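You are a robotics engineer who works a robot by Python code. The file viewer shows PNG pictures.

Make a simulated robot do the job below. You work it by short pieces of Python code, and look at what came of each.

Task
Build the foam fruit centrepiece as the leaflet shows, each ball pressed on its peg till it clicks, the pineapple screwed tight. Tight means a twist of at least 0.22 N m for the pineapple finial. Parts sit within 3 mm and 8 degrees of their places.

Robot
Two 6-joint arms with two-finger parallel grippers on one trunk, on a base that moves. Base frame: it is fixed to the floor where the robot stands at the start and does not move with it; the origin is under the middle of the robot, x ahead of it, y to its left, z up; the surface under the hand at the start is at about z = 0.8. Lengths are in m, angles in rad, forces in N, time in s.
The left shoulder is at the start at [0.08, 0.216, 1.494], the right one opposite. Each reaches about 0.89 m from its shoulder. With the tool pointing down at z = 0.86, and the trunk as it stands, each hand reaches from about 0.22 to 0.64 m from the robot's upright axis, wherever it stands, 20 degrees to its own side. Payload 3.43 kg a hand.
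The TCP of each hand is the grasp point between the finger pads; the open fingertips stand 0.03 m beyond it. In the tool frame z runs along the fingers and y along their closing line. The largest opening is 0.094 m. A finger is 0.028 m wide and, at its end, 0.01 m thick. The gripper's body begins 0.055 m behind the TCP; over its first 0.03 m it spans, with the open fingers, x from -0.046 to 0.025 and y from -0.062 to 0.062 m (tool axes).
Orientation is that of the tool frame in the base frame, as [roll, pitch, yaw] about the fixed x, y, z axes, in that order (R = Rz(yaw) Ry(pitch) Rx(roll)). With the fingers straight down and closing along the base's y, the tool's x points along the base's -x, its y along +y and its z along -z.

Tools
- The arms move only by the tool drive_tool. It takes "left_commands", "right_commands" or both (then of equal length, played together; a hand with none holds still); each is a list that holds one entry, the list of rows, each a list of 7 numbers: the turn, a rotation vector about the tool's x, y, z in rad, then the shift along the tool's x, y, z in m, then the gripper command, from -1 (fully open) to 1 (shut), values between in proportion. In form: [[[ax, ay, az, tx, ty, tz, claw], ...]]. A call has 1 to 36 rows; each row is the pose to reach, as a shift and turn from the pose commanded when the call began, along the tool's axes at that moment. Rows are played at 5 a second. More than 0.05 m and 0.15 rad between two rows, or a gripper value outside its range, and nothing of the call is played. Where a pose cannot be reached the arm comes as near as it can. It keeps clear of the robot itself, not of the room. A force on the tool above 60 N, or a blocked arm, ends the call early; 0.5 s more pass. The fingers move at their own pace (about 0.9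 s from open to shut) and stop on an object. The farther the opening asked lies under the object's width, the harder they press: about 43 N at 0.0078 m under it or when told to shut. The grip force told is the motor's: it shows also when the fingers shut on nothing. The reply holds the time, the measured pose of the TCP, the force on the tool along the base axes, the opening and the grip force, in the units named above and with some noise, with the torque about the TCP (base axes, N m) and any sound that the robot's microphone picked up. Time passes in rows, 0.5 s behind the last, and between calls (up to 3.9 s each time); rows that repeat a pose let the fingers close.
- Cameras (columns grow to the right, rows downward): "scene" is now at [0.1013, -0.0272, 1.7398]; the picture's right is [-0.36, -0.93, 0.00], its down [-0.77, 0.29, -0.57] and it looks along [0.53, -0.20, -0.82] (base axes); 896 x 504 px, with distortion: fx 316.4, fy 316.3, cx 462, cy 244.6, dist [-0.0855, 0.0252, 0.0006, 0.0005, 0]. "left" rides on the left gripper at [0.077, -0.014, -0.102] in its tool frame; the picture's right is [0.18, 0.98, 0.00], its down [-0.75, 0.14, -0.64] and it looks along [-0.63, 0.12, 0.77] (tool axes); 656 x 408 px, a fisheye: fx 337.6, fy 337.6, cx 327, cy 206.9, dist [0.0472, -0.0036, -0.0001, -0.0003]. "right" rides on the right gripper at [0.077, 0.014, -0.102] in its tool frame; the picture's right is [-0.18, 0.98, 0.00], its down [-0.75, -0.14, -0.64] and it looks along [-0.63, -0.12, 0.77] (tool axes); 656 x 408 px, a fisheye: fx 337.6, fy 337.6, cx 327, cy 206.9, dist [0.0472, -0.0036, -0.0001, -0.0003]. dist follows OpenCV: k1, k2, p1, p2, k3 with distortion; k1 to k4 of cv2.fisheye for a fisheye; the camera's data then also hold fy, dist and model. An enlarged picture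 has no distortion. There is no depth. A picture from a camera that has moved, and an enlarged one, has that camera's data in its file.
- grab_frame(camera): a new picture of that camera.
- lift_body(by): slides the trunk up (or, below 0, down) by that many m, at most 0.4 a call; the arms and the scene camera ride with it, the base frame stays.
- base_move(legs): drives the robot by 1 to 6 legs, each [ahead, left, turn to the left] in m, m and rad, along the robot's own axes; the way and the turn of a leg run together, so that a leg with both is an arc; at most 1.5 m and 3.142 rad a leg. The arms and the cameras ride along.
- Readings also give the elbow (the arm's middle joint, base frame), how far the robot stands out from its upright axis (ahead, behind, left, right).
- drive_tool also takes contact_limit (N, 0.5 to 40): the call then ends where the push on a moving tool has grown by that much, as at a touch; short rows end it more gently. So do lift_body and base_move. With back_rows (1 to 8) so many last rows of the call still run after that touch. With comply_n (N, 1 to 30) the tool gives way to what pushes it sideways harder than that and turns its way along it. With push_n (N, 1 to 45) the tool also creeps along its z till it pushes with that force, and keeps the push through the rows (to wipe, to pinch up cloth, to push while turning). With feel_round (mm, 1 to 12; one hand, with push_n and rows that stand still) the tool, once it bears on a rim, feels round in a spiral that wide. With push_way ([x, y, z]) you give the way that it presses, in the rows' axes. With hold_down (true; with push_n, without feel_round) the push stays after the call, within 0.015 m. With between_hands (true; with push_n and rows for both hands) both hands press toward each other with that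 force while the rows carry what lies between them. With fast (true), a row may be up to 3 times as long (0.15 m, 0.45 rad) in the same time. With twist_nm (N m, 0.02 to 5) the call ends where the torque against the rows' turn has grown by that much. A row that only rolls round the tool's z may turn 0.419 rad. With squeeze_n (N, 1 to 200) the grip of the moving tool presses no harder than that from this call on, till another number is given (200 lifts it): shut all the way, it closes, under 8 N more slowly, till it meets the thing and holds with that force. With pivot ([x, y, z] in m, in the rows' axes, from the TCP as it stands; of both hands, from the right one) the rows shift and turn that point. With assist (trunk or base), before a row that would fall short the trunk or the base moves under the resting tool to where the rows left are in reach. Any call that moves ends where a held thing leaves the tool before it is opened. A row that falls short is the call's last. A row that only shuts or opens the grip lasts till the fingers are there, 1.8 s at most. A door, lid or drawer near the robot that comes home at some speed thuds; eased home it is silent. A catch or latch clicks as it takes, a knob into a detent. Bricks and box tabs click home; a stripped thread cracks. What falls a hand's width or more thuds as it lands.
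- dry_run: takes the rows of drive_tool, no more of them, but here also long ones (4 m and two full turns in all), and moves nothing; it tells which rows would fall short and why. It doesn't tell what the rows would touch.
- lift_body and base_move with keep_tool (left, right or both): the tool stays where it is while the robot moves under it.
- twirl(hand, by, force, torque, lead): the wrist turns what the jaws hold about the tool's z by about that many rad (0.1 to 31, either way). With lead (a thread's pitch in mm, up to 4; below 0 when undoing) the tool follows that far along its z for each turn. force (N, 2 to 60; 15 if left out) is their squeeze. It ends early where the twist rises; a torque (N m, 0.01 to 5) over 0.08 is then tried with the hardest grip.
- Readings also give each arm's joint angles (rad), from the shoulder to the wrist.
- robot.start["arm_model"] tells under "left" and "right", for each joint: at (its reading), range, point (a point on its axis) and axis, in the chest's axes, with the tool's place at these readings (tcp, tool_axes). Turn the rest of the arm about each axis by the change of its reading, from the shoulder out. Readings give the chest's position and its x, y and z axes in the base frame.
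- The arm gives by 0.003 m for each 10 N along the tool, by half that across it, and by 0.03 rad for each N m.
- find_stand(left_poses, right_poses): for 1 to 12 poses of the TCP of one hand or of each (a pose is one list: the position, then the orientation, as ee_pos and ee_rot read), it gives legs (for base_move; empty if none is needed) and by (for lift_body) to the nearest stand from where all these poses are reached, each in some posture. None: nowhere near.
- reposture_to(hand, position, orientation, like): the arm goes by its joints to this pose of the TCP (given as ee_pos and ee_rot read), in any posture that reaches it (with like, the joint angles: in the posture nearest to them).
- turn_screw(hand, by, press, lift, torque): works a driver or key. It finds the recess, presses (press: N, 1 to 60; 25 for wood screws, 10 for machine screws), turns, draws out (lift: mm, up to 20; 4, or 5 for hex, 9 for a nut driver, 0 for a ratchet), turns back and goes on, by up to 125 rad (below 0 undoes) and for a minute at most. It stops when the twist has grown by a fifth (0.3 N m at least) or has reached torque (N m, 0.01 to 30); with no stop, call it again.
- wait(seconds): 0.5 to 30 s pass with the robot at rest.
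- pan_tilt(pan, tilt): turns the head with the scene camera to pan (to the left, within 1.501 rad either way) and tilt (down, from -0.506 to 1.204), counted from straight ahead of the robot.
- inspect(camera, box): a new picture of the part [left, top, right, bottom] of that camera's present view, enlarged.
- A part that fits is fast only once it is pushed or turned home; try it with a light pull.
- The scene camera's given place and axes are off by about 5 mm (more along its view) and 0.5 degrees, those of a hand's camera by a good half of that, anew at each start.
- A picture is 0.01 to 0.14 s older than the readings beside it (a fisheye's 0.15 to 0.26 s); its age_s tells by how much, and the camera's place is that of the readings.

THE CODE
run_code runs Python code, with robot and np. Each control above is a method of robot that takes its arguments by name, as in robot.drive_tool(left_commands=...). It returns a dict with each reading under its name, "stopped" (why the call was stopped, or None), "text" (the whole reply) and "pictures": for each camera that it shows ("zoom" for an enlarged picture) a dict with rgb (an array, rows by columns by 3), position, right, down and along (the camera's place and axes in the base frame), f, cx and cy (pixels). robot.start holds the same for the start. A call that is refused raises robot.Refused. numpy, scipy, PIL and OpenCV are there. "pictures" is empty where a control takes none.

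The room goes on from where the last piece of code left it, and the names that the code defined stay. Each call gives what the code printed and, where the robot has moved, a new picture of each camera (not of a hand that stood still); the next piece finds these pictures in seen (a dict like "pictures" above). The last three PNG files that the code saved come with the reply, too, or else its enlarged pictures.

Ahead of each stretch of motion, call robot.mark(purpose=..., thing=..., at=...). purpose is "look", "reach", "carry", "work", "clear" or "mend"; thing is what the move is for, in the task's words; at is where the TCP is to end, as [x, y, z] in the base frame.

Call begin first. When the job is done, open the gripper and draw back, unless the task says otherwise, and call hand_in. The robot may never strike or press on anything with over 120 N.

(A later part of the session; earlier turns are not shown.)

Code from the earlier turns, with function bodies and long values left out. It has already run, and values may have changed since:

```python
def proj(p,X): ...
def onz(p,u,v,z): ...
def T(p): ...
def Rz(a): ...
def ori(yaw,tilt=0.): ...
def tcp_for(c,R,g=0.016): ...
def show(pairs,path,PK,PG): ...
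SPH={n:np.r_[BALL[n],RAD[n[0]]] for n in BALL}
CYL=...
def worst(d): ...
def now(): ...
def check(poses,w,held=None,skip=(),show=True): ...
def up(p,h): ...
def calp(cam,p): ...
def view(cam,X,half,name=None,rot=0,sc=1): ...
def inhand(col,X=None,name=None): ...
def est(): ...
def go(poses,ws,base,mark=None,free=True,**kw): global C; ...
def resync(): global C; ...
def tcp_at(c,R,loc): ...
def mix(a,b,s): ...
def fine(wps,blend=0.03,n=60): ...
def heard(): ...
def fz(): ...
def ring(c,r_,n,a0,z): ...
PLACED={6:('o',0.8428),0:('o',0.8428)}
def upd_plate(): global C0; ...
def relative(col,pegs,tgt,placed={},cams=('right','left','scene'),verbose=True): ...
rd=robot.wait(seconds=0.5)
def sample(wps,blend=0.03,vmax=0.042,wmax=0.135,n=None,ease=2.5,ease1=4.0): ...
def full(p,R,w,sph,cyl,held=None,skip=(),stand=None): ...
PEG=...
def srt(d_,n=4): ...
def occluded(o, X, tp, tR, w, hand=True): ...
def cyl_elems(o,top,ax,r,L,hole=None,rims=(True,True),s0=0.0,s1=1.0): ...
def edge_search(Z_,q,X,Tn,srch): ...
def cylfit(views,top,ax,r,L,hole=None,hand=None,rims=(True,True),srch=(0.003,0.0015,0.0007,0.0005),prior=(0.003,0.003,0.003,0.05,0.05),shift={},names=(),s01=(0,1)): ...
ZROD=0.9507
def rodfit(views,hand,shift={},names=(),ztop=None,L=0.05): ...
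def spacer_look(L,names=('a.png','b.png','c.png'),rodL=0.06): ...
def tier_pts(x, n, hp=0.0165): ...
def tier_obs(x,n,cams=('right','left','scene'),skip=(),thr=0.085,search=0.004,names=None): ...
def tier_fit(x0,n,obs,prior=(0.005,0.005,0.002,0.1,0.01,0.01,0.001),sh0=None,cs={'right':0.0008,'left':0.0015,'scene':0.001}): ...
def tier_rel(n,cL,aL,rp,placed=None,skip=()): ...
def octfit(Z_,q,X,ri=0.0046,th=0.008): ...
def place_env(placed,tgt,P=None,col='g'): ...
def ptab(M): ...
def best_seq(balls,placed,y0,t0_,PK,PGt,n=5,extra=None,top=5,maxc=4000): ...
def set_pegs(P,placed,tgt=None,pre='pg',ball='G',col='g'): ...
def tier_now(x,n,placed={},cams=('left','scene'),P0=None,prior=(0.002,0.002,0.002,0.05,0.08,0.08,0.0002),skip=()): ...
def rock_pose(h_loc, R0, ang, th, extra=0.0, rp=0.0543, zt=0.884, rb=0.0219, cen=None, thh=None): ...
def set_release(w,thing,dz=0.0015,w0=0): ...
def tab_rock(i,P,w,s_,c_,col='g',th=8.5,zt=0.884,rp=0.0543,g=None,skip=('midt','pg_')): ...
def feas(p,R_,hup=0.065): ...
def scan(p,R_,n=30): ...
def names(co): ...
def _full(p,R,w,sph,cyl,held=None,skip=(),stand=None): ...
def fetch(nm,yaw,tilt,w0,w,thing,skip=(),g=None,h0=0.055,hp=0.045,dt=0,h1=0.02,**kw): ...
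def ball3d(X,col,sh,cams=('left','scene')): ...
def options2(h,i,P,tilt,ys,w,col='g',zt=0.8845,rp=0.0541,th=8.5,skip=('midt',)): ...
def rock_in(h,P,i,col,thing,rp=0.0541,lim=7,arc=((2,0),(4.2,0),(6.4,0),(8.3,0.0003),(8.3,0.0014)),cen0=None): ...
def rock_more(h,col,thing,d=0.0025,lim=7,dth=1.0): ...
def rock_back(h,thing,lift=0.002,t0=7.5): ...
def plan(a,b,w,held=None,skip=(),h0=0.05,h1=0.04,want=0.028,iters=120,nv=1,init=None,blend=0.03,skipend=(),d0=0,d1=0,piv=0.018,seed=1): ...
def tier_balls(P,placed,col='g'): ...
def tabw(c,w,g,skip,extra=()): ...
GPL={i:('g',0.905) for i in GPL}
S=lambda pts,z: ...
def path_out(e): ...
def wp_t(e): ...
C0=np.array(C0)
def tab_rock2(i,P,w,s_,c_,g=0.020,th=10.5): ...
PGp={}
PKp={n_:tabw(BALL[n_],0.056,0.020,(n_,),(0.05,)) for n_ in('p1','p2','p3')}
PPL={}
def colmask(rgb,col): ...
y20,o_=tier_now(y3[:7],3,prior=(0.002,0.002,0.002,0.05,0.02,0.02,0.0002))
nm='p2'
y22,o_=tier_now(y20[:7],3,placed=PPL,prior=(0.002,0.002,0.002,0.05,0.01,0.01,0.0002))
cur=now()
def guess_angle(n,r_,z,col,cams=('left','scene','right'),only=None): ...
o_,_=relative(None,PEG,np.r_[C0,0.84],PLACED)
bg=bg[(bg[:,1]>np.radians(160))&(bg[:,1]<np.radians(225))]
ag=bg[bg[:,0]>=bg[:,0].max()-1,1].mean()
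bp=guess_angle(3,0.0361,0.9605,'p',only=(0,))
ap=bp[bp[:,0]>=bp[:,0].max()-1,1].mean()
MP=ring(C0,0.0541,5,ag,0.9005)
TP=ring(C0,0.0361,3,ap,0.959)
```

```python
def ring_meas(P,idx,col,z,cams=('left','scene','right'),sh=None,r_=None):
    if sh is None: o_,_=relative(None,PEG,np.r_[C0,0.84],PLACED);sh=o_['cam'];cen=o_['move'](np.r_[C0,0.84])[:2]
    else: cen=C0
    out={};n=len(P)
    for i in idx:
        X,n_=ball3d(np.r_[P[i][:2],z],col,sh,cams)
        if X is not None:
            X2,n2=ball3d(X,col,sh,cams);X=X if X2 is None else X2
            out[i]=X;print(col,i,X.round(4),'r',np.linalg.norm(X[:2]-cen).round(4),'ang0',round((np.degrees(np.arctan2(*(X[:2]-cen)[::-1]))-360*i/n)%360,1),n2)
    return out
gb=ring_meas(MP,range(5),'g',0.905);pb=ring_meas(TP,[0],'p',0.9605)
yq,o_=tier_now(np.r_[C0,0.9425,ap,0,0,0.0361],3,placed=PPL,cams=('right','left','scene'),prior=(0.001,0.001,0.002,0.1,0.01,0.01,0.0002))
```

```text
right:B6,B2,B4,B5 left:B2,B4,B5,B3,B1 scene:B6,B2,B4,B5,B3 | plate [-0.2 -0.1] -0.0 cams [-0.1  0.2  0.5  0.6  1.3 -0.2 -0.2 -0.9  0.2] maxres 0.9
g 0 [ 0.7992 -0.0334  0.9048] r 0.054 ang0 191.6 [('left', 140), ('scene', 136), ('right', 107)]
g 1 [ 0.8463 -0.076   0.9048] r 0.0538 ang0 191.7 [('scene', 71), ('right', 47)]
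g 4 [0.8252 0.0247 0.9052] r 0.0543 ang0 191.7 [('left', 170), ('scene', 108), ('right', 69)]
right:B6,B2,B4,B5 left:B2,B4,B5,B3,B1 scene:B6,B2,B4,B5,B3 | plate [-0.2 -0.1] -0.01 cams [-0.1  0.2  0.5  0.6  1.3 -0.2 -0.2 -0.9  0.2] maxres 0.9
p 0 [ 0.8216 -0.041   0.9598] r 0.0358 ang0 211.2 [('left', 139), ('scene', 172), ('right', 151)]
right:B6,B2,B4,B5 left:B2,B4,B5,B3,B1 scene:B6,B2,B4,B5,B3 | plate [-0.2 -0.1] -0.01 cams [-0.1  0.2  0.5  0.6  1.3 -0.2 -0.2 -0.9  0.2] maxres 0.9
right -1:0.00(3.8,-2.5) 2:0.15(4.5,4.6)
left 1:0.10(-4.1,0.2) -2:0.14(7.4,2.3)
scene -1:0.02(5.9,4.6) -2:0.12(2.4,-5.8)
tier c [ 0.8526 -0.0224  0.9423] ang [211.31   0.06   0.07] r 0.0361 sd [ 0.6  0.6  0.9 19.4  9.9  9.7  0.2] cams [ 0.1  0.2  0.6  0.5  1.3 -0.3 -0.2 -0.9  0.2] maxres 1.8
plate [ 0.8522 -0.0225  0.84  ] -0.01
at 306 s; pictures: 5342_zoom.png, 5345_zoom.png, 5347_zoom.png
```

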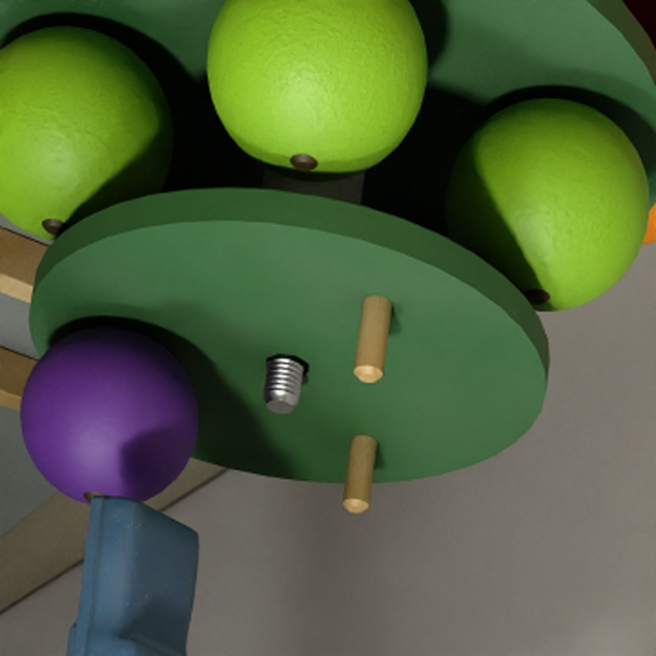

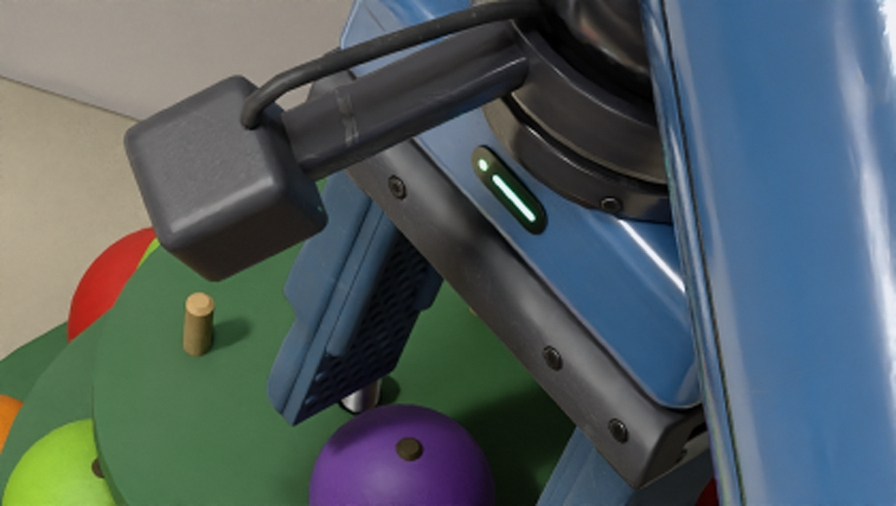

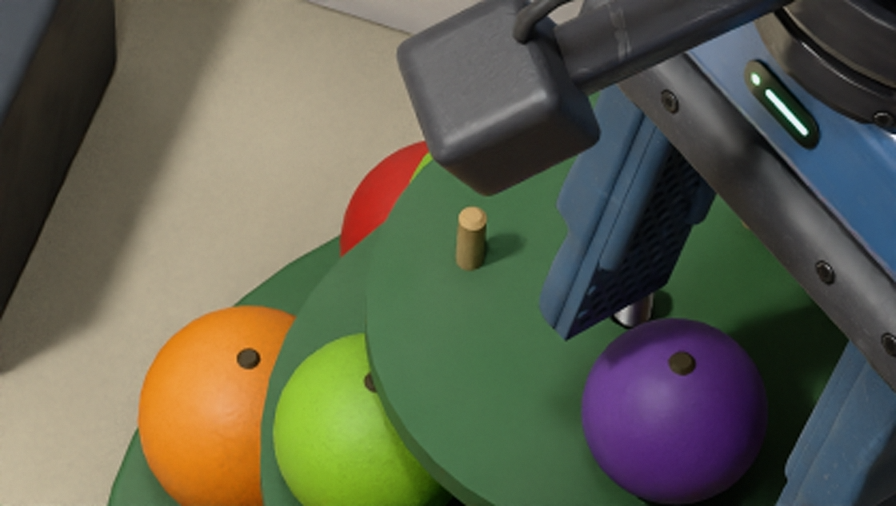

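```python
for k_ in('midt','brown','white','topt'): CYL[k_][:2]=C0
MP=ring(C0,0.0541,5,np.radians(191.7),0.8998);set_pegs(MP,GPL)
cenT=np.array([0.8524,-0.0224]);TP=ring(cenT,0.036,3,np.radians(211.2),0.959);set_pegs(TP,PPL,pre='tp',ball='P',col='p');SPH['P0'][:3]=pb[0]
def turned(p,cen,a): 
    Rr=Rz(a);c=np.r_[cen,0];return (c+Rr@(p[0]-c),Rr@p[1])
for y in(-10,-5,0,5):
  for t in(-12,-15):
    R_=ori(np.radians(y),np.radians(t));p_=(tcp_for(pb[0],R_,0.020),R_)
    print(y,t,srt(full(*p_,0.050,SPH,CYL,skip=('P0','topt')))[:3],srt(full(up(p_[0],0.035),R_,0.056,SPH,CYL))[:2],srt(full(*turned(p_,cenT,np.radians(-19.5)),0.047,SPH,CYL,skip=('P0','topt')))[:2])
print('green fork')
for y in(-85,-95,-100):
  for t in(-30,-36,-42):
    R_=ori(np.radians(y),np.radians(t));c_=up(MP[1],0.0052);p_=(tcp_at(c_,R_,np.array([0.006,0,0.021])),R_)
    print(y,t,srt(full(*p_,0.052,SPH,CYL,skip=('G1',)))[:4],srt(full(*turned(p_,C0,np.radians(-12.9)),0.052,SPH,CYL,skip=('G1','G0','G2')))[:3])
```

```text
-10 -12 [(0.022, 'f:rod'), (0.023, 'f:white'), (0.03, 'leaf')] [(0.009, 'q6'), (0.036, 'leaf')] [(0.021, 'f:rod'), (0.023, 'f:white')]
-10 -15 [(0.022, 'f:rod'), (0.023, 'f:white'), (0.034, 'leaf')] [(0.003, 'q6'), (0.038, 'leaf')] [(0.022, 'f:rod'), (0.023, 'f:white')]
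-5 -12 [(0.024, 'f:rod'), (0.024, 'f:white'), (0.03, 'leaf')] [(0.007, 'q6'), (0.036, 'leaf')] [(0.024, 'f:rod'), (0.024, 'f:white')]
-5 -15 [(0.024, 'f:rod'), (0.024, 'f:white'), (0.031, 'q6')] [(0.0, 'q6'), (0.037, 'leaf')] [(0.023, 'f:rod'), (0.024, 'f:white')]
0 -12 [(0.026, 'f:rod'), (0.026, 'f:white'), (0.03, 'leaf')] [(0.005, 'q6'), (0.035, 'leaf')] [(0.025, 'f:white'), (0.026, 'f:rod')]
0 -15 [(0.025, 'f:white'), (0.026, 'f:rod'), (0.029, 'q6')] [(-0.002, 'q6'), (0.036, 'leaf')] [(0.025, 'f:rod'), (0.025, 'f:white')]
5 -12 [(0.027, 'f:white'), (0.028, 'f:rod'), (0.029, 'leaf')] [(0.003, 'q6'), (0.034, 'leaf')] [(0.027, 'f:white'), (0.028, 'f:rod')]
5 -15 [(0.027, 'f:white'), (0.027, 'q6'), (0.028, 'f:rod')] [(-0.004, 'q6'), (0.036, 'leaf')] [(0.027, 'f:rod'), (0.027, 'f:white')]
green fork
-85 -30 [(0.018, 'f:midt'), (0.022, 'f:G2'), (0.027, 'f:topt'), (0.041, 'f:G0')] [(0.018, 'f:midt'), (0.027, 'f:topt'), (0.043, 'f:white')]
-85 -36 [(0.016, 'f:midt'), (0.021, 'f:G2'), (0.033, 'f:topt'), (0.04, 'f:G0')] [(0.016, 'f:midt'), (0.033, 'f:topt'), (0.043, 'f:white')]
-85 -42 [(0.014, 'f:midt'), (0.021, 'f:G2'), (0.037, 'f:topt'), (0.039, 'f:G0')] [(0.014, 'f:midt'), (0.037, 'f:topt'), (0.043, 'f:white')]
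-95 -30 [(0.018, 'f:midt'), (0.028, 'f:G2'), (0.03, 'f:G0'), (0.035, 'f:topt')] [(0.018, 'f:midt'), (0.035, 'f:topt'), (0.046, 'h:P0')]
-95 -36 [(0.016, 'f:midt'), (0.027, 'f:G2'), (0.029, 'f:G0'), (0.039, 'f:topt')] [(0.016, 'f:midt'), (0.039, 'f:topt'), (0.048, 'f:white')]
-95 -42 [(0.014, 'f:midt'), (0.027, 'f:G2'), (0.029, 'f:G0'), (0.041, 'f:topt')] [(0.014, 'f:midt'), (0.041, 'f:topt'), (0.048, 'f:white')]
-100 -30 [(0.018, 'f:midt'), (0.026, 'f:G0'), (0.033, 'f:G2'), (0.033, 'f:topt')] [(0.018, 'f:midt'), (0.033, 'f:topt'), (0.044, 'h:P0')]
-100 -36 [(0.016, 'f:midt'), (0.025, 'f:G0'), (0.032, 'f:G2'), (0.038, 'f:topt')] [(0.016, 'f:midt'), (0.038, 'f:topt'), (0.047, 'f:white')]
-100 -42 [(0.014, 'f:midt'), (0.025, 'f:G0'), (0.031, 'f:G2'), (0.04, 'f:topt')] [(0.014, 'f:midt'), (0.04, 'f:topt'), (0.046, 'f:white')]
at 306 s; pictures: none, as the robot has not moved
```

```python
cur=now();shr=np.array([-0.0001,0.0002,0.0005])
Ra=ori(np.radians(-19),np.radians(-7.5));Rg=ori(np.radians(-8),np.radians(-11));pc=pb[0]+shr
W_=[cur,(np.r_[tcp_for(pc,Ra,0.020)[:2],cur[0][2]],Ra),(tcp_for(pc,Rg,0.020),Rg)]
c_=check(fine(W_,n=30)[:-1],0.052,skip=('topt',));print([worst(full(*p_,0.052,SPH,CYL,skip=('topt',))) for p_ in fine(W_,n=30)[::3]])
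P_=sample(W_,blend=0.008,vmax=0.012);print(len(P_))
```

```text
clear (0.022, 'f:rod') []
[(0.029, 'f:P0'), (0.031, 'q6'), (0.029, 'q6'), (0.027, 'q6'), (0.025, 'q6'), (0.025, 'q6'), (0.027, 'q6'), (0.03, 'q6'), (0.024, 'f:rod'), (0.022, 'f:rod')]
8
at 306 s; pictures: none, as the robot has not moved
```

```python
go(P_+[P_[-1]],0.052,cur,('mend','grip the purple ball to turn the top tier back'),free=False,contact_limit=5)
hh=inhand('p',X=pc,name='a.png');print(hh['c'],(hh['loc']*1000).round(1),hh['axis'])
view('left',np.r_[C0,0.93],0.08,'b.png',rot=2);
```

```text
t 309.0 stop None | tcp(T) [ 0.8245 -0.0412  0.9801] F(T) [-0.2  0.3  0.2] Tq [-0.01, 0.01, 0.03] open 0.0516 grip 0.2 H 1.4934
   > right joints allow a turn about the tool's z of: [2.269, -3.665]
   > stops so far: 1, the hardest at 70 N
   meas-cmd [ 1.5 -0.7  4.3] [-12.2   0.1   5.4]  meas-aim (array([-0.2,  0.9, -0.6]), array([-3.3, -3.1,  1.9]))
[ 0.822  -0.0408  0.9594] [-0.9 -0.8 20.2] [-0.0059 -0.0167  1.0051]
at 309 s; pictures: scene, right, a.png, b.png
```

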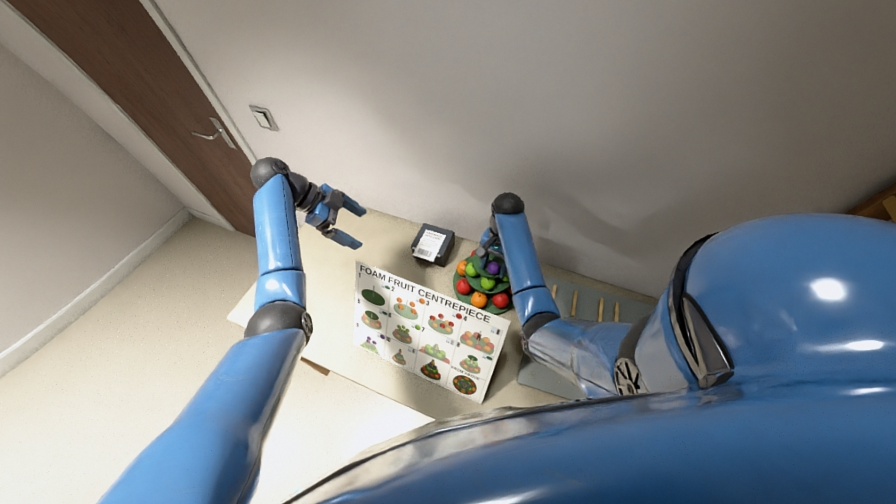

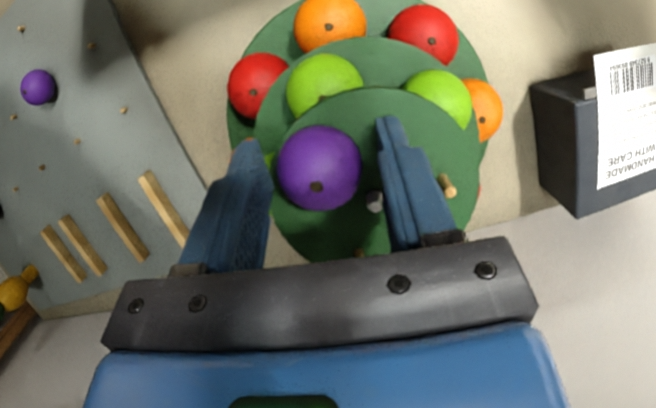

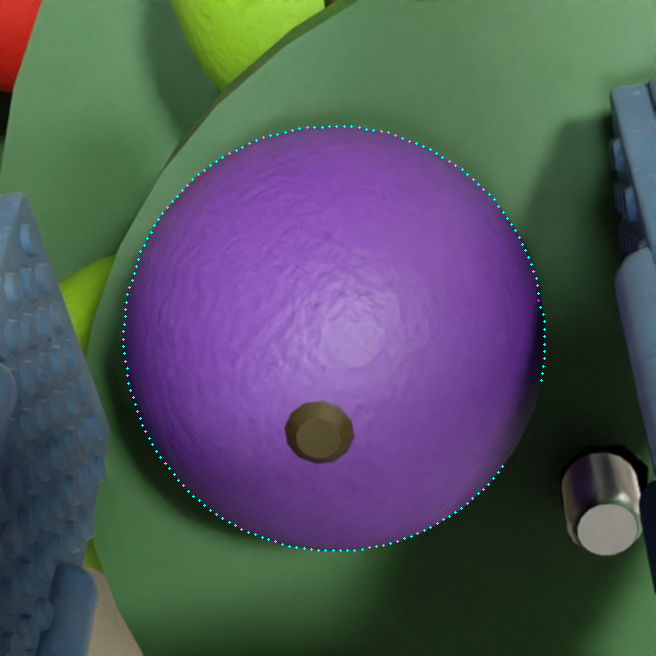

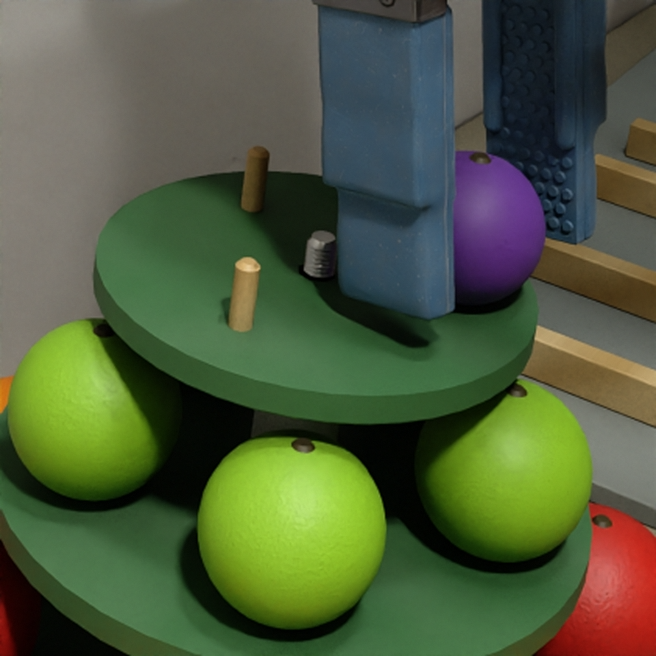

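```python
cur=now();rodR=onz(calp('right',hh['Z']),606,529,ZROD-0.0003);print(rodR,np.linalg.norm(hh['c'][:2]-rodR[:2]))
off=hh['tp']-cur[0];cenR=hh['c'][:2]+0.036*(rodR[:2]-hh['c'][:2])/np.linalg.norm(rodR[:2]-hh['c'][:2])-off[:2]
p1=(cur[0]+cur[1]@np.array([0,-0.0005,0]),cur[1])
go([p1,p1],0,cur,('mend','grip the purple ball to turn the top tier back'),free=False,squeeze_n=25)
cur=now();path=[(up(cur[0],0.0015),cur[1])]+[turned((up(cur[0],0.002),cur[1]),cenR,np.radians(a)) for a in(-1.5,-5,-10,-15,-18.3,-19.5,-19.5,-19.5)]
go(path,0,cur,('mend','turn the top tier back'),free=False,contact_limit=6);print('mean F',fz())
h2=inhand('p');print(h2['c'],(h2['loc']*1000).round(1),h2['axis'])
TP=ring(cenT,0.036,3,np.radians(191.7),0.959);set_pegs(TP,PPL,pre='tp',ball='P',col='p')
yq,o_=tier_now(np.r_[cenT,0.944,np.radians(191.7),0,0,0.0361],3,placed=PPL,cams=('right','left','scene'),prior=(0.001,0.001,0.003,0.1,0.01,0.01,0.0002))
view('left',np.r_[C0,0.93],0.08,'b.png',rot=2);
```

```text
[ 0.8534 -0.0228  0.9504] 0.03616562684420378
t 310.4 stop None | tcp(T) [ 0.8247 -0.0414  0.9797] F(T) [ 0.2 -0.9  0.7] Tq [-0.07, 0.01, 0.01] open 0.0363 grip 24.1 H 1.4934
   > right joints allow a turn about the tool's z of: [2.269, -3.665]
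   > stops so far: 1, the hardest at 70 N
   meas-cmd [ 2.4 -1.8  5.1] [-13.7  -1.5   6. ]  meas-aim (array([ 0.9, -1.2,  0.7]), array([-1.6, -1.5,  0.7]))
t 312.6 stop None | tcp(T) [ 0.8207 -0.0304  0.9813] F(T) [-0.5 -0.1 -0.6] Tq [0.01, 0.05, -0.01] open 0.0363 grip 23.4 H 1.4934
   > right joints allow a turn about the tool's z of: [1.92, -4.014]
   > stops so far: 1, the hardest at 70 N
   meas-cmd [ 2.4 -1.3  4.5] [-13.4   2.1   2.4]  meas-aim (array([ 0.1,  0.6, -0.4]), array([ 0.4,  3.5, -3.6]))
mean F [-0.4644 -0.685  -0.68  ]
[ 0.818  -0.0298  0.9621] [-0.3 -0.  19.9] [ 0.0104 -0.0161  1.0051]
right:B2,B4,B5,B3 left:B2,B4,B5,B3,B1 scene:B2,B4,B5,B3 | plate [ 0.3 -0.4] 0.01 cams [ 0.3 -0.1  0.2  0.2  1.3 -0.2 -0.5 -0.6 -0.1] maxres 0.9
right 1:0.09(-0.8,0.1) 2:0.16(0.1,2.1)
left 1:0.11(1.1,-0.7) 2:0.14(1.8,1.1)
scene -1:0.00(5.0,-4.5) -2:0.04(1.5,-0.8)
tier c [ 0.8532 -0.0226  0.944 ] ang [190.62   1.08   0.21] r 0.036 sd [ 0.5  0.6  0.7  6.8  7.5 10.1  0.2] cams [ 0.2 -0.2  0.1  0.5  1.4 -0.2 -0.5 -0.6 -0.1] maxres 1.9
plate [ 0.8526 -0.0228  0.84  ] 0.01
at 313 s; pictures: scene, right, b.png
```

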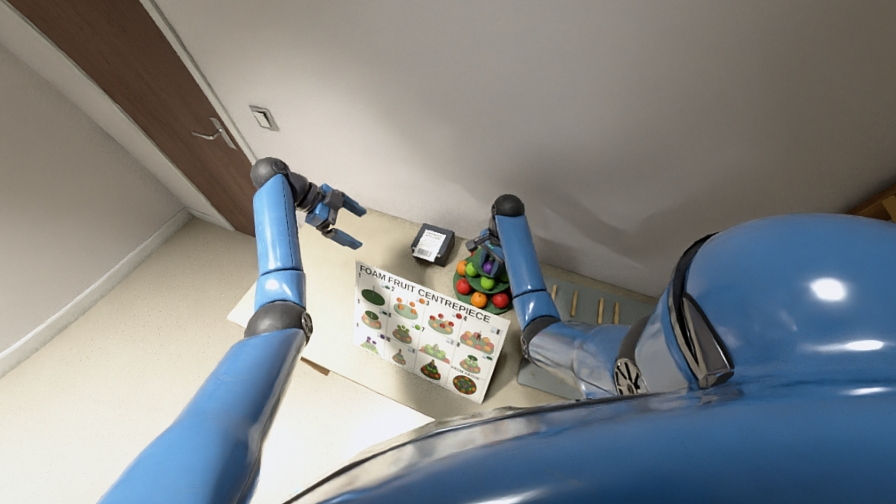

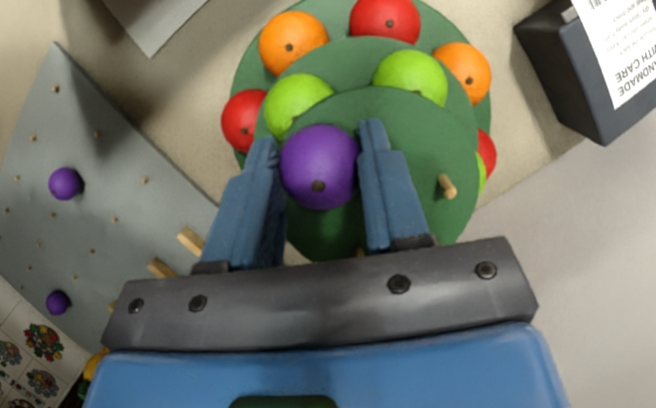

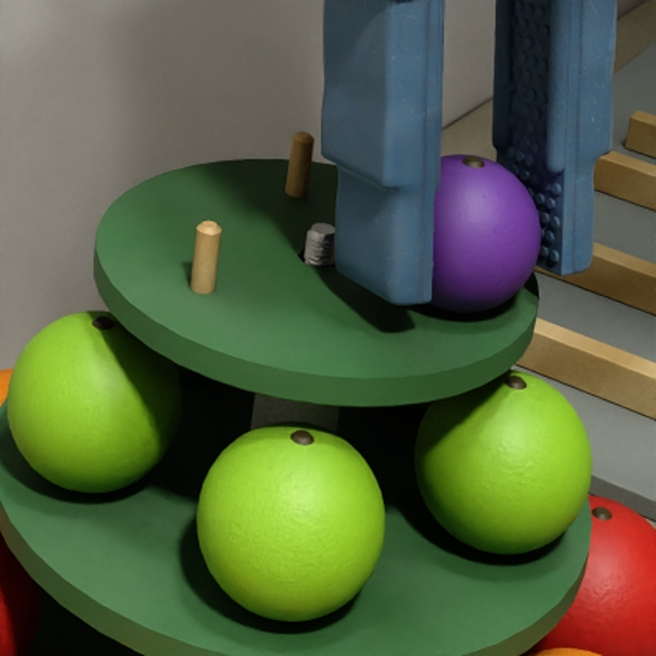

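```python
set_release(0.050,'purple ball',dz=0.002)
TP=ring(cenT+[0.0004,0],0.036,3,np.radians(190.9),0.959);set_pegs(TP,PPL,pre='tp',ball='P',col='p');SPH['P0'][2]=0.96
pb=ring_meas(TP,[0],'p',0.96);gb=ring_meas(MP,[0,1,4],'g',0.905)
if 0 in pb: SPH['P0'][:3]=pb[0]
Rf=ori(np.radians(-96.5),np.radians(-30));fl=np.array([0.003,0,0.024]);cg=up(MP[1],0.0052)
pf=(tcp_at(cg,Rf,fl),Rf);pf0=(pf[0]-0.04*Rf[:,2],Rf)
print(srt(full(*pf,0.056,SPH,CYL)),srt(full(*pf0,0.056,SPH,CYL)),srt(full(*turned(pf,C0,np.radians(-19)),0.056,SPH,CYL,skip=('G0','G1','G2'))))
e=est();W_=[e,(up(e[0],0.042),ori(np.radians(-33),np.radians(-8))),(np.array([0.83,-0.10,1.018]),ori(np.radians(-66),np.radians(-16))),(pf0[0]+[0,-0.012,0.022],ori(np.radians(-92),np.radians(-28))),pf0]
print([worst(full(*p_,0.052,SPH,CYL)) for p_ in fine(W_,n=60)[::3]]);print(len(sample(W_)))
```

```text
meas-cmd [ 2.6 -0.5  5.4] [-13.7   1.8   2.5]  meas-aim (array([0.3, 0.8, 0.8]), array([-0.3, -0.3,  0.1]))
released 0.0507 [-0.6 -0.8  0. ] None
right:B2,B4,B5,B3 left:B2,B4,B5,B3,B1 scene:B2,B4,B5,B3 | plate [0.2 0. ] 0.0 cams [ 0.3  0.2  0.4  0.3  1.3 -0.3 -0.5 -0.9 -0.1] maxres 0.9
p 0 [ 0.8177 -0.0292  0.96  ] r 0.0355 ang0 191.1 [('left', 104), ('scene', 123), ('right', 180)]
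right:B2,B4,B5,B3 left:B2,B4,B5,B3,B1 scene:B2,B4,B5,B3 | plate [0.2 0. ] 0.0 cams [ 0.3  0.2  0.4  0.3  1.3 -0.3 -0.5 -0.9 -0.1] maxres 0.9
g 0 [ 0.7997 -0.0333  0.9048] r 0.054 ang0 191.6 [('left', 141), ('scene', 130), ('right', 96)]
g 4 [0.8258 0.0247 0.905 ] r 0.0542 ang0 191.6 [('left', 169), ('scene', 110), ('right', 94)]
[(0.025, 'f:G0'), (0.025, 'f:G2'), (0.026, 'f:G1'), (0.027, 'f:midt')] [(0.035, 'f:topt'), (0.056, 'f:G1'), (0.067, 'f:white'), (0.074, 'f:rod')] [(0.027, 'f:midt'), (0.03, 'f:topt'), (0.045, 'leaf'), (0.049, 'f:white')]
[(0.022, 'f:rod'), (0.031, 'leaf'), (0.028, 'q6'), (0.024, 'q6'), (0.024, 'q6'), (0.025, 'q6'), (0.026, 'q6'), (0.027, 'q6'), (0.029, 'q6'), (0.03, 'q6'), (0.032, 'q6'), (0.037, 'q6'), (0.045, 'q6'), (0.055, 'q6'), (0.066, 'q6'), (0.073, 'f:rod'), (0.075, 'f:topt'), (0.071, 'f:topt'), (0.063, 'f:topt'), (0.049, 'f:topt')]
13
at 313 s; pictures: scene, right, 5582_zoom.png, 5584_zoom.png, 5586_zoom.png
```

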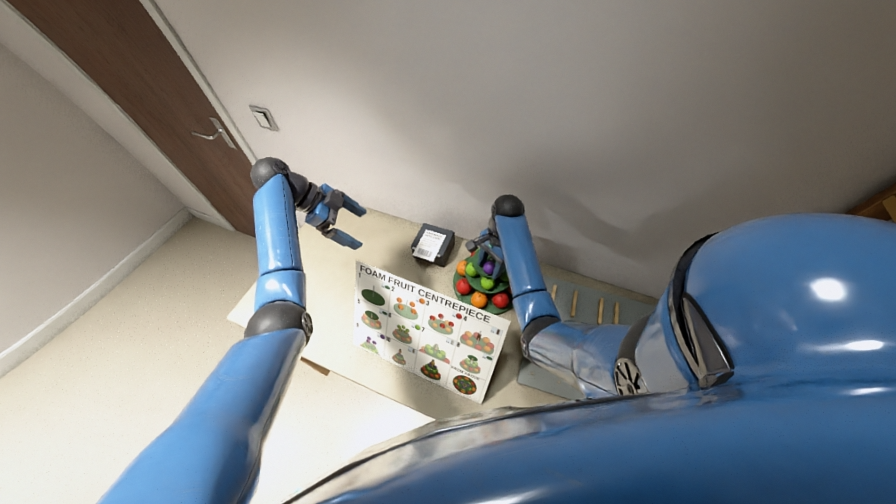

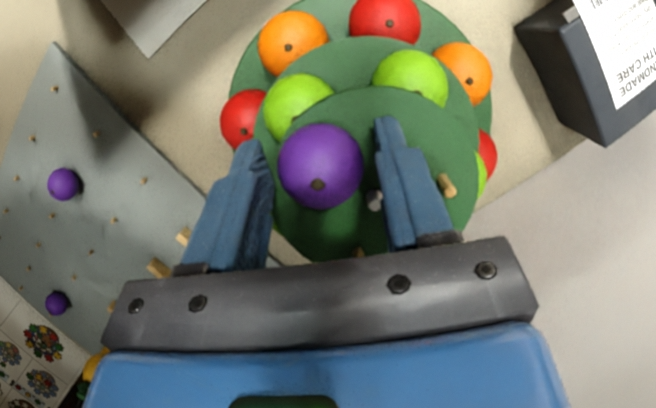

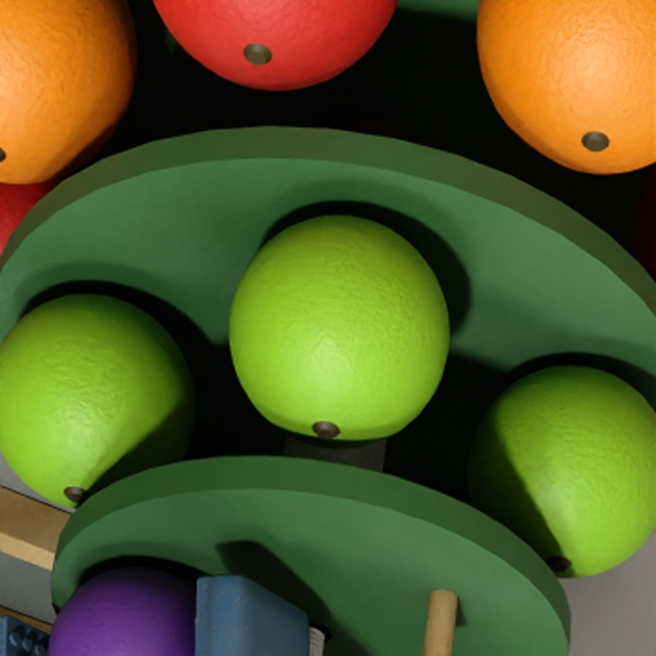

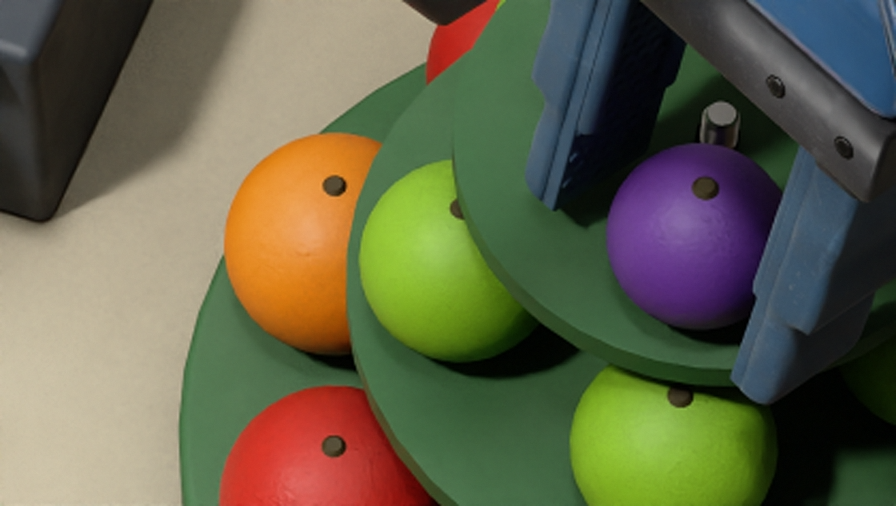

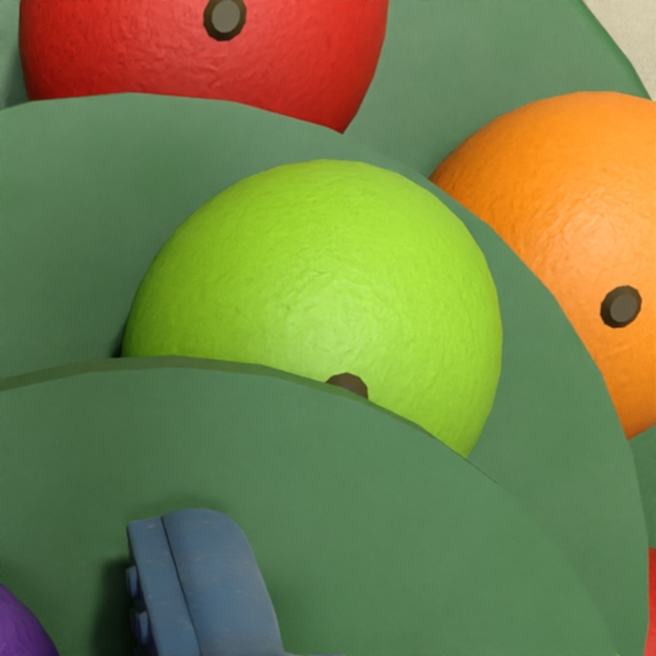

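```python
print([round((full(*p_,0.050,SPH,CYL)['f:P0']-0.012)/2,3) for p_ in fine(W_,n=60)[::3]])
P_=sample(W_,blend=0.015,vmax=0.03);n=len(P_)
assert min(full(*p_,0.050,SPH,CYL)['f:P0'] for p_ in P_)>0.02
go(P_+[P_[-1]]*2,np.r_[np.interp(np.arange(n),[0,5,n-3,n],[0.050,0.050,0.053,0.053]),0.053,0.053],e,('mend','turn the middle tier back'))
gb=ring_meas(MP,[0,1,2,4],'g',0.905,cams=('scene','right','left'));view('right',cg,0.05,'a.png');view('left',np.r_[C0,0.93],0.1,'b.png',rot=2);
```

```text
[np.float64(0.006), np.float64(0.009), np.float64(0.016), np.float64(0.019), np.float64(0.018), np.float64(0.017), np.float64(0.018), np.float64(0.02), np.float64(0.023), np.float64(0.028), np.float64(0.034), np.float64(0.039), np.float64(0.042), np.float64(0.044), np.float64(0.047), np.float64(0.047), np.float64(0.046), np.float64(0.046), np.float64(0.045), np.float64(0.041)]
t 316.9 stop None | tcp(T) [ 0.8421 -0.1113  0.9579] F(T) [-0.9 -0.2 -0.6] Tq [0.02, 0.01, 0.01] open 0.0525 grip 0.1 H 1.4934
   > right joints allow a turn about the tool's z of: [1.047, -4.887]
   > stops so far: 1, the hardest at 70 N
   meas-cmd [2.3 0.  7. ] [-7.9 -4.3  4.7]  meas-aim (array([-0.2,  0.2, -0.1]), array([0.3, 1.3, 1.8]))
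right:B6,B0,B4,B7 left:B2,B4,B5,B3,B1 scene:B6,B2,B4,B5,B3 | plate [ 0.4 -0.4] -0.03 cams [ 0.5  0.   0.7  0.1  1.3 -0.3 -0.7 -0.7 -0. ] maxres 0.9
g 0 [ 0.7999 -0.0335  0.9048] r 0.0539 ang0 191.5 [('scene', 137), ('left', 135)]
g 1 [ 0.8465 -0.076   0.9058] r 0.0536 ang0 191.3 [('scene', 71), ('right', 100)]
g 4 [0.8259 0.0245 0.9052] r 0.0544 ang0 191.6 [('scene', 107), ('left', 169)]
at 317 s; pictures: scene, right, a.png, b.png
```

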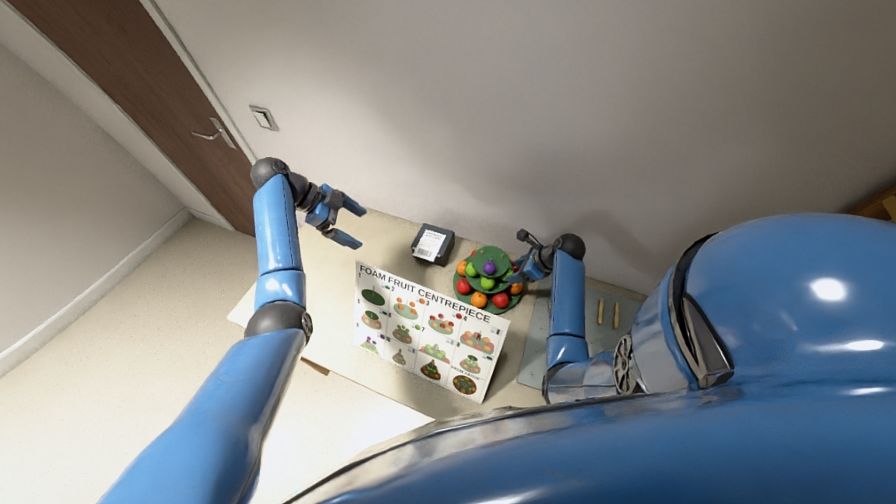

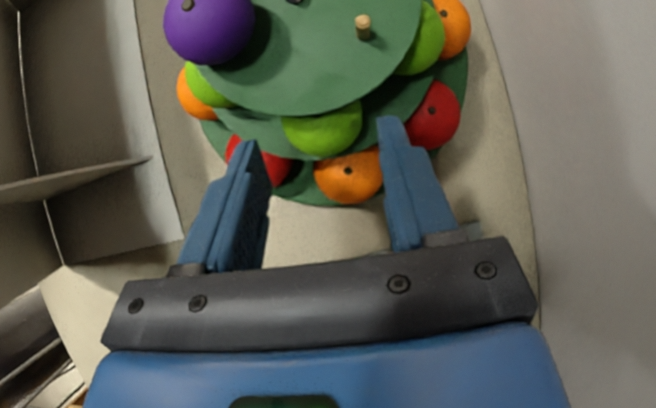

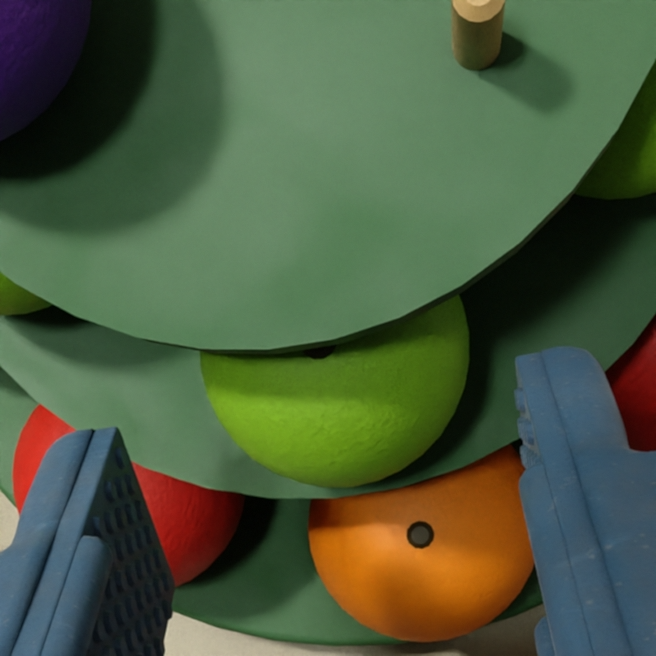

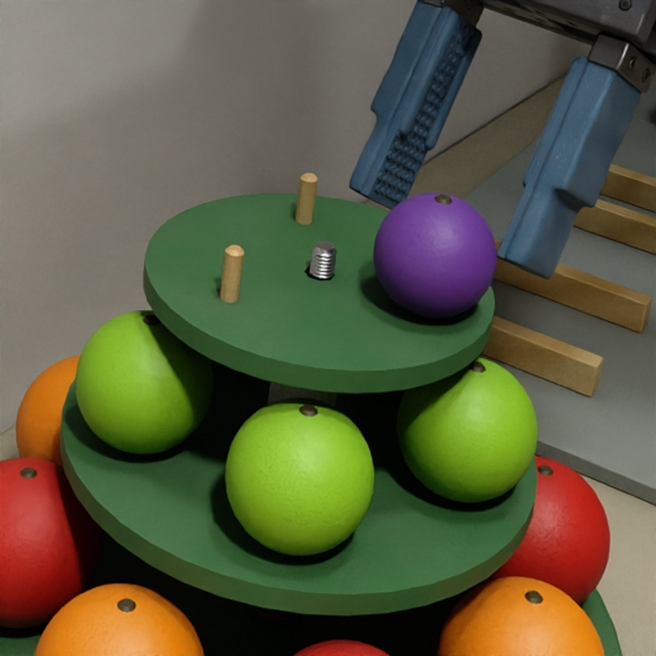

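```python
cur=now();cR=np.array([0.8532,-0.0228]);cg=np.r_[cR+0.054*np.array([np.cos(np.radians(263.5)),np.sin(np.radians(263.5))]),0.9057]
pf=(tcp_at(cg,Rf,fl),Rf)
path=[mix(cur,pf,s) for s in(0.08,0.25,0.45,0.65,0.82,0.94)]+[turned(pf,cR,np.radians(a)) for a in(-0.5,-3,-6.5,-10,-13,-15.3,-16.4,-16.4,-16.4)]
go(path,0.0525,cur,('mend','turn the middle tier back'),free=False,contact_limit=4)
MP=ring(C0,0.0541,5,np.radians(180),0.8998);TP=ring(cenT,0.036,3,np.radians(179.5),0.959)
gb=ring_meas(MP,[0,1,3,4],'g',0.905,cams=('scene','right','left'));pb=ring_meas(TP,[0],'p',0.96)
view('right',cg,0.05,'a.png');view('left',np.r_[C0,0.91],0.1,'b.png',rot=2);
```

```text
t 320.4 stop None | tcp(T) [ 0.8256 -0.0868  0.9238] F(T) [-0.4  0.1 -0.4] Tq [0.03, -0.01, 0.0] open 0.0525 grip 0.1 H 1.4934
   > right joints allow a turn about the tool's z of: [0.698, -5.236]
   > stops so far: 1, the hardest at 70 N
   meas-cmd [ 1.2 -0.4  6.4] [-8.4 -6.7  9.5]  meas-aim (array([-1.1, -0.1, -0.4]), array([-0.5, -2.3,  4.8]))
right:B4,B7 left:B2,B4,B5,B3,B1 scene:B6,B2,B4,B5,B3 | plate [ 0.4 -0.3] -0.01 cams [ 0.4 -0.   0.4  0.3  1.4 -0.4 -0.6 -0.7 -0. ] maxres 1.0
g 0 [ 0.7983 -0.0226  0.9049] r 0.0544 ang0 179.9 [('scene', 130), ('left', 152)]
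g 4 [0.8358 0.0287 0.9049] r 0.0542 ang0 180.2 [('scene', 75), ('left', 175)]
right:B4,B7 left:B2,B4,B5,B3,B1 scene:B6,B2,B4,B5,B3 | plate [ 0.4 -0.3] -0.0 cams [ 0.4 -0.   0.4  0.3  1.4 -0.4 -0.6 -0.7 -0. ] maxres 1.0
p 0 [ 0.8167 -0.0219  0.9605] r 0.036 ang0 178.7 [('left', 169), ('scene', 170), ('right', 168)]
at 320 s; pictures: scene, right, a.png, b.png
```

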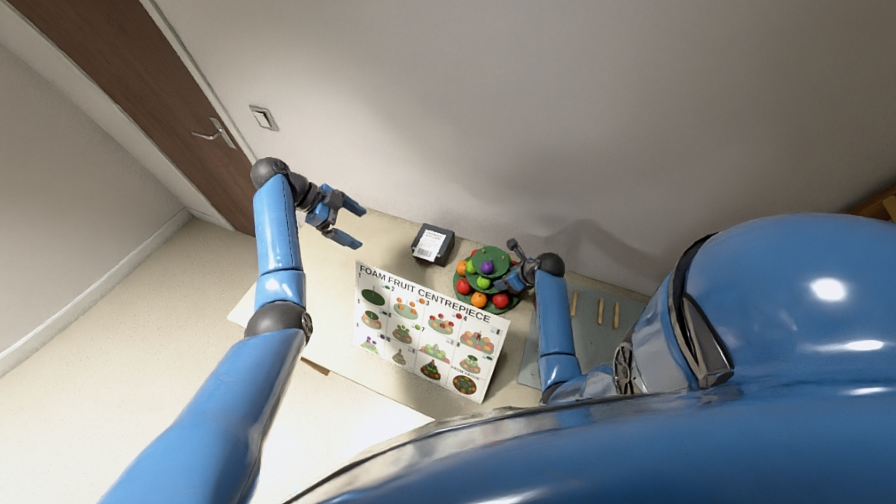

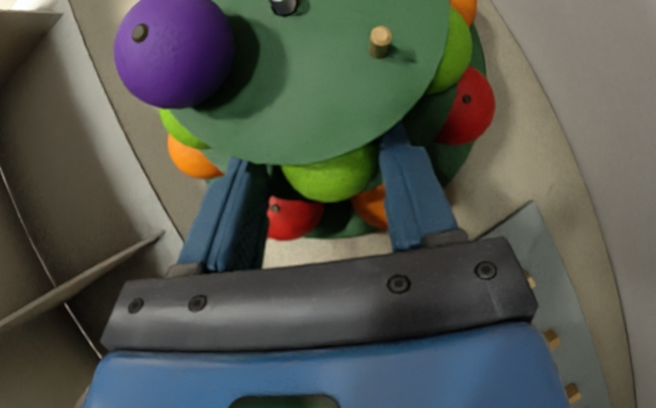

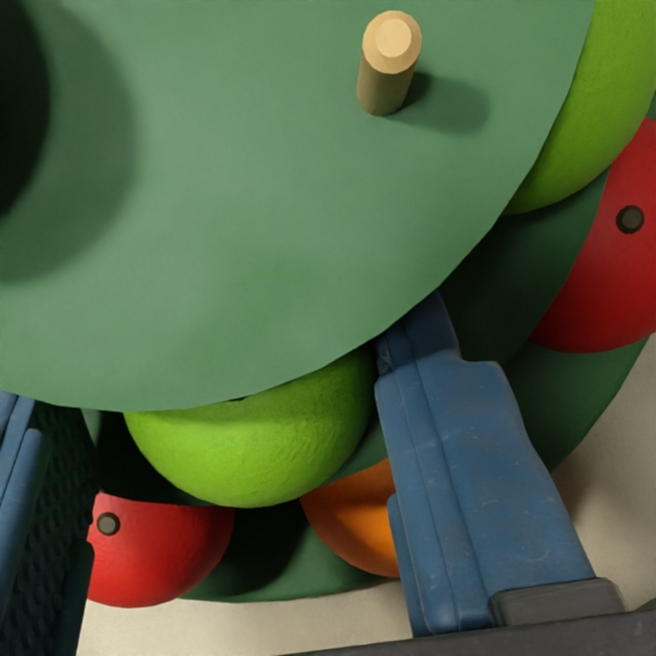

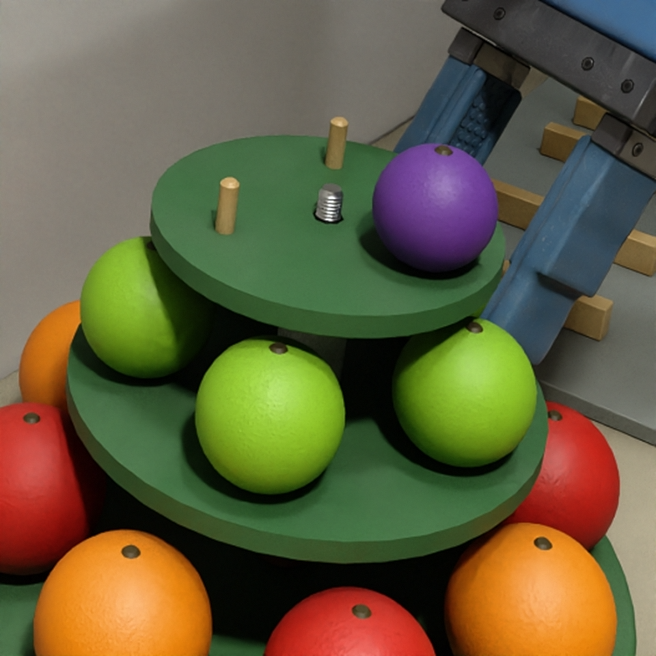

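```python
o_,_=relative(None,PEG,np.r_[C0,0.84],PLACED)
for i in PEG: PEG[i]=o_['move'](PEG[i])
upd_plate()
for k_ in('midt','brown','white','topt'): CYL[k_][:2]=C0
MP=ring(C0,0.0541,5,np.radians(180),0.8998);set_pegs(MP,GPL)
y23,o_=tier_now(np.r_[C0,0.9425,np.radians(178.7),0,0,0.0361],3,placed=PPL,cams=('right','left','scene'),prior=(0.001,0.001,0.002,0.03,0.01,0.01,0.0002))
TP=tier_pts(np.r_[y23[:2],0.9425,y23[3],0,0,0.0361],3);set_pegs(TP,PPL,pre='tp',ball='P',col='p');SPH['P0'][2]=0.96
rs=best_seq(['p2','p3'],[0],np.radians(-113),np.radians(-30),PKp,PGp,n=3,top=4)
for c,pairs,path in rs: print(round(c,2));show(pairs,path,PKp,PGp)
print('p3');ptab(PKp['p3']);print('p2');ptab(PKp['p2'][:4])
```

```text
right:B4,B7 left:B2,B4,B5,B3,B1 scene:B6,B2,B4,B5,B3 | plate [ 0.4 -0.3] -0.0 cams [ 0.4 -0.   0.4  0.3  1.4 -0.4 -0.6 -0.7 -0. ] maxres 1.0
plate [ 0.8527 -0.0227] -1.2194788333271875
right:B4,B7 left:B2,B4,B5,B3,B1 scene:B6,B2,B4,B5,B3 | plate [ 0. -0.] 0.0 cams [ 0.4  0.   0.4  0.3  1.4 -0.4 -0.7 -0.7 -0. ] maxres 1.0
right 1:0.16(-0.1,-0.8)
left 1:0.09(1.2,-1.0) 2:0.13(1.0,-0.4)
scene 1:0.12(0.7,0.4) 2:0.11(0.7,0.4)
tier c [ 0.8527 -0.0226  0.9428] ang [178.74   0.2   -0.01] r 0.0361 sd [0.4 0.4 0.6 7.2 7.5 9.9 0.1] cams [ 0.1  0.4  0.4  0.2  1.5 -0.5 -0.5 -0.9  0.1] maxres 0.6
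plate [ 0.8527 -0.0228  0.84  ] 0.0
1.19
('p3', (2, 0, 1), -18, -110, -110) 0.032 0.028
('p2', (1, 1, 1), -24, -50, -70) 0.034 0.027
1.42
('p2', (1, 1, 0), -24, -50, -70) 0.034 0.027
('p3', (2, 1, 1), 0, -110, -110) 0.034 0.029
1.61
('p3', (1, 1, 0), -6, -60, -60) 0.03 0.033
('p2', (2, 1, 1), -18, -30, -110) 0.028 0.028
1.84
('p2', (2, 0, 1), -18, -30, -110) 0.028 0.028
('p3', (1, 1, 1), -6, -80, -80) 0.032 0.028
p3
    -130-120-110-100 -90 -80 -70 -60 -50 -40 -30 -20 -10   0  10  20  30  40  50  60  70  80  90 100 110 120 130 140 150 160 170 180
 -30  11   .   .   .   .   .   .   .   .   .   .   .   .   .   .   7   .   9  19  28  34  37  44  53  44  33  26   .  26  32  30  31
 -24  27  18  11   7   6   7  11  17   7  10   7   8  10   9   5  10   7   9  19  28  34  37  40  47  55  49  38   .  27  39  39  39
 -18  44  37  32  29  28  29  25  17  14  21  14  17  19  19  15  16  17  14  21  28  34  37  37  42  50  55  29   .  19  46  46  47
 -12  48  41  37  37  36  32  26  24  25  27  24  27  30  29  25  24  29  24  24  28  34  37  36  38  43  51  22   .  14  46  41  38
  -6  41  36  34  37  36  32  29  30  36  36  36  40  42  42  38  35  37  33  29  29  34  37  36  34  37  44  17   .   9  34  27  24
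   0  35  32  34  37  36  32  32  37  45  44  45  50  53  52  48  44  44  42  35  32  34  37  35  32  32  37  14   .   6  22  14  11
   6  29  29  34  37  36  34  37  44  51  51  53  58  61  60  56  52  50  50  41  36  33  26  22  21  22  27  10   .   .  12   .   .
  12  24  28  34  37  36  38  43  51  56  55  54  53  53  53  54  56  57  57  45  32  22  14  10   8  11  16   6   .   .   5   .   .
  18  21  28  34  37  37  42  50  55  52  49  47  46  46  47  48  50  54  52  37  23  11   .   .   .   .   7   .   .   .   4   .   .
  24  19  28  34  37  40  47  55  49  44  42  41  39  39  39  41  45  48  38  27  14   .   .   .   .   .   .   .   .   .   6   .   .
  30  19  28  34  37  44  53  44  33  26  24  26  32  30  31  34  37  38  25  11   .   .   .   .   .   .   .   .   .   .   .   .   .
p2
    -130-120-110-100 -90 -80 -70 -60 -50 -40 -30 -20 -10   0  10  20  30  40  50  60  70  80  90 100 110 120 130 140 150 160 170 180
 -30   .   .   .   .   .  15  29  36  26  17  11   7   6   6   8  13  20  29  40  39  35  36  34  27  27  21  12   .   .   .   .   .
 -24   .   .   .   .   .   .  14  25  34  37  31  27  26  26  28  33  39  44  40  36  32  29  24  20  14   6   .   .   .   .   .   .
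 -18   .   .   .   .   .   .   .   9  17  23  28  32  34  35  35  34  32  30  27  24  21  17  12   7   .   .   .   .   .   .   .   .
 -12   .   .   .   .   .   .   .   .   .   7  11  14  16  17  17  17  16  15  13  11   8   4   .   .   .   .   .   .   .   .   .   .
at 320 s; pictures: 5937_zoom.png, 5940_zoom.png, 5942_zoom.png
```

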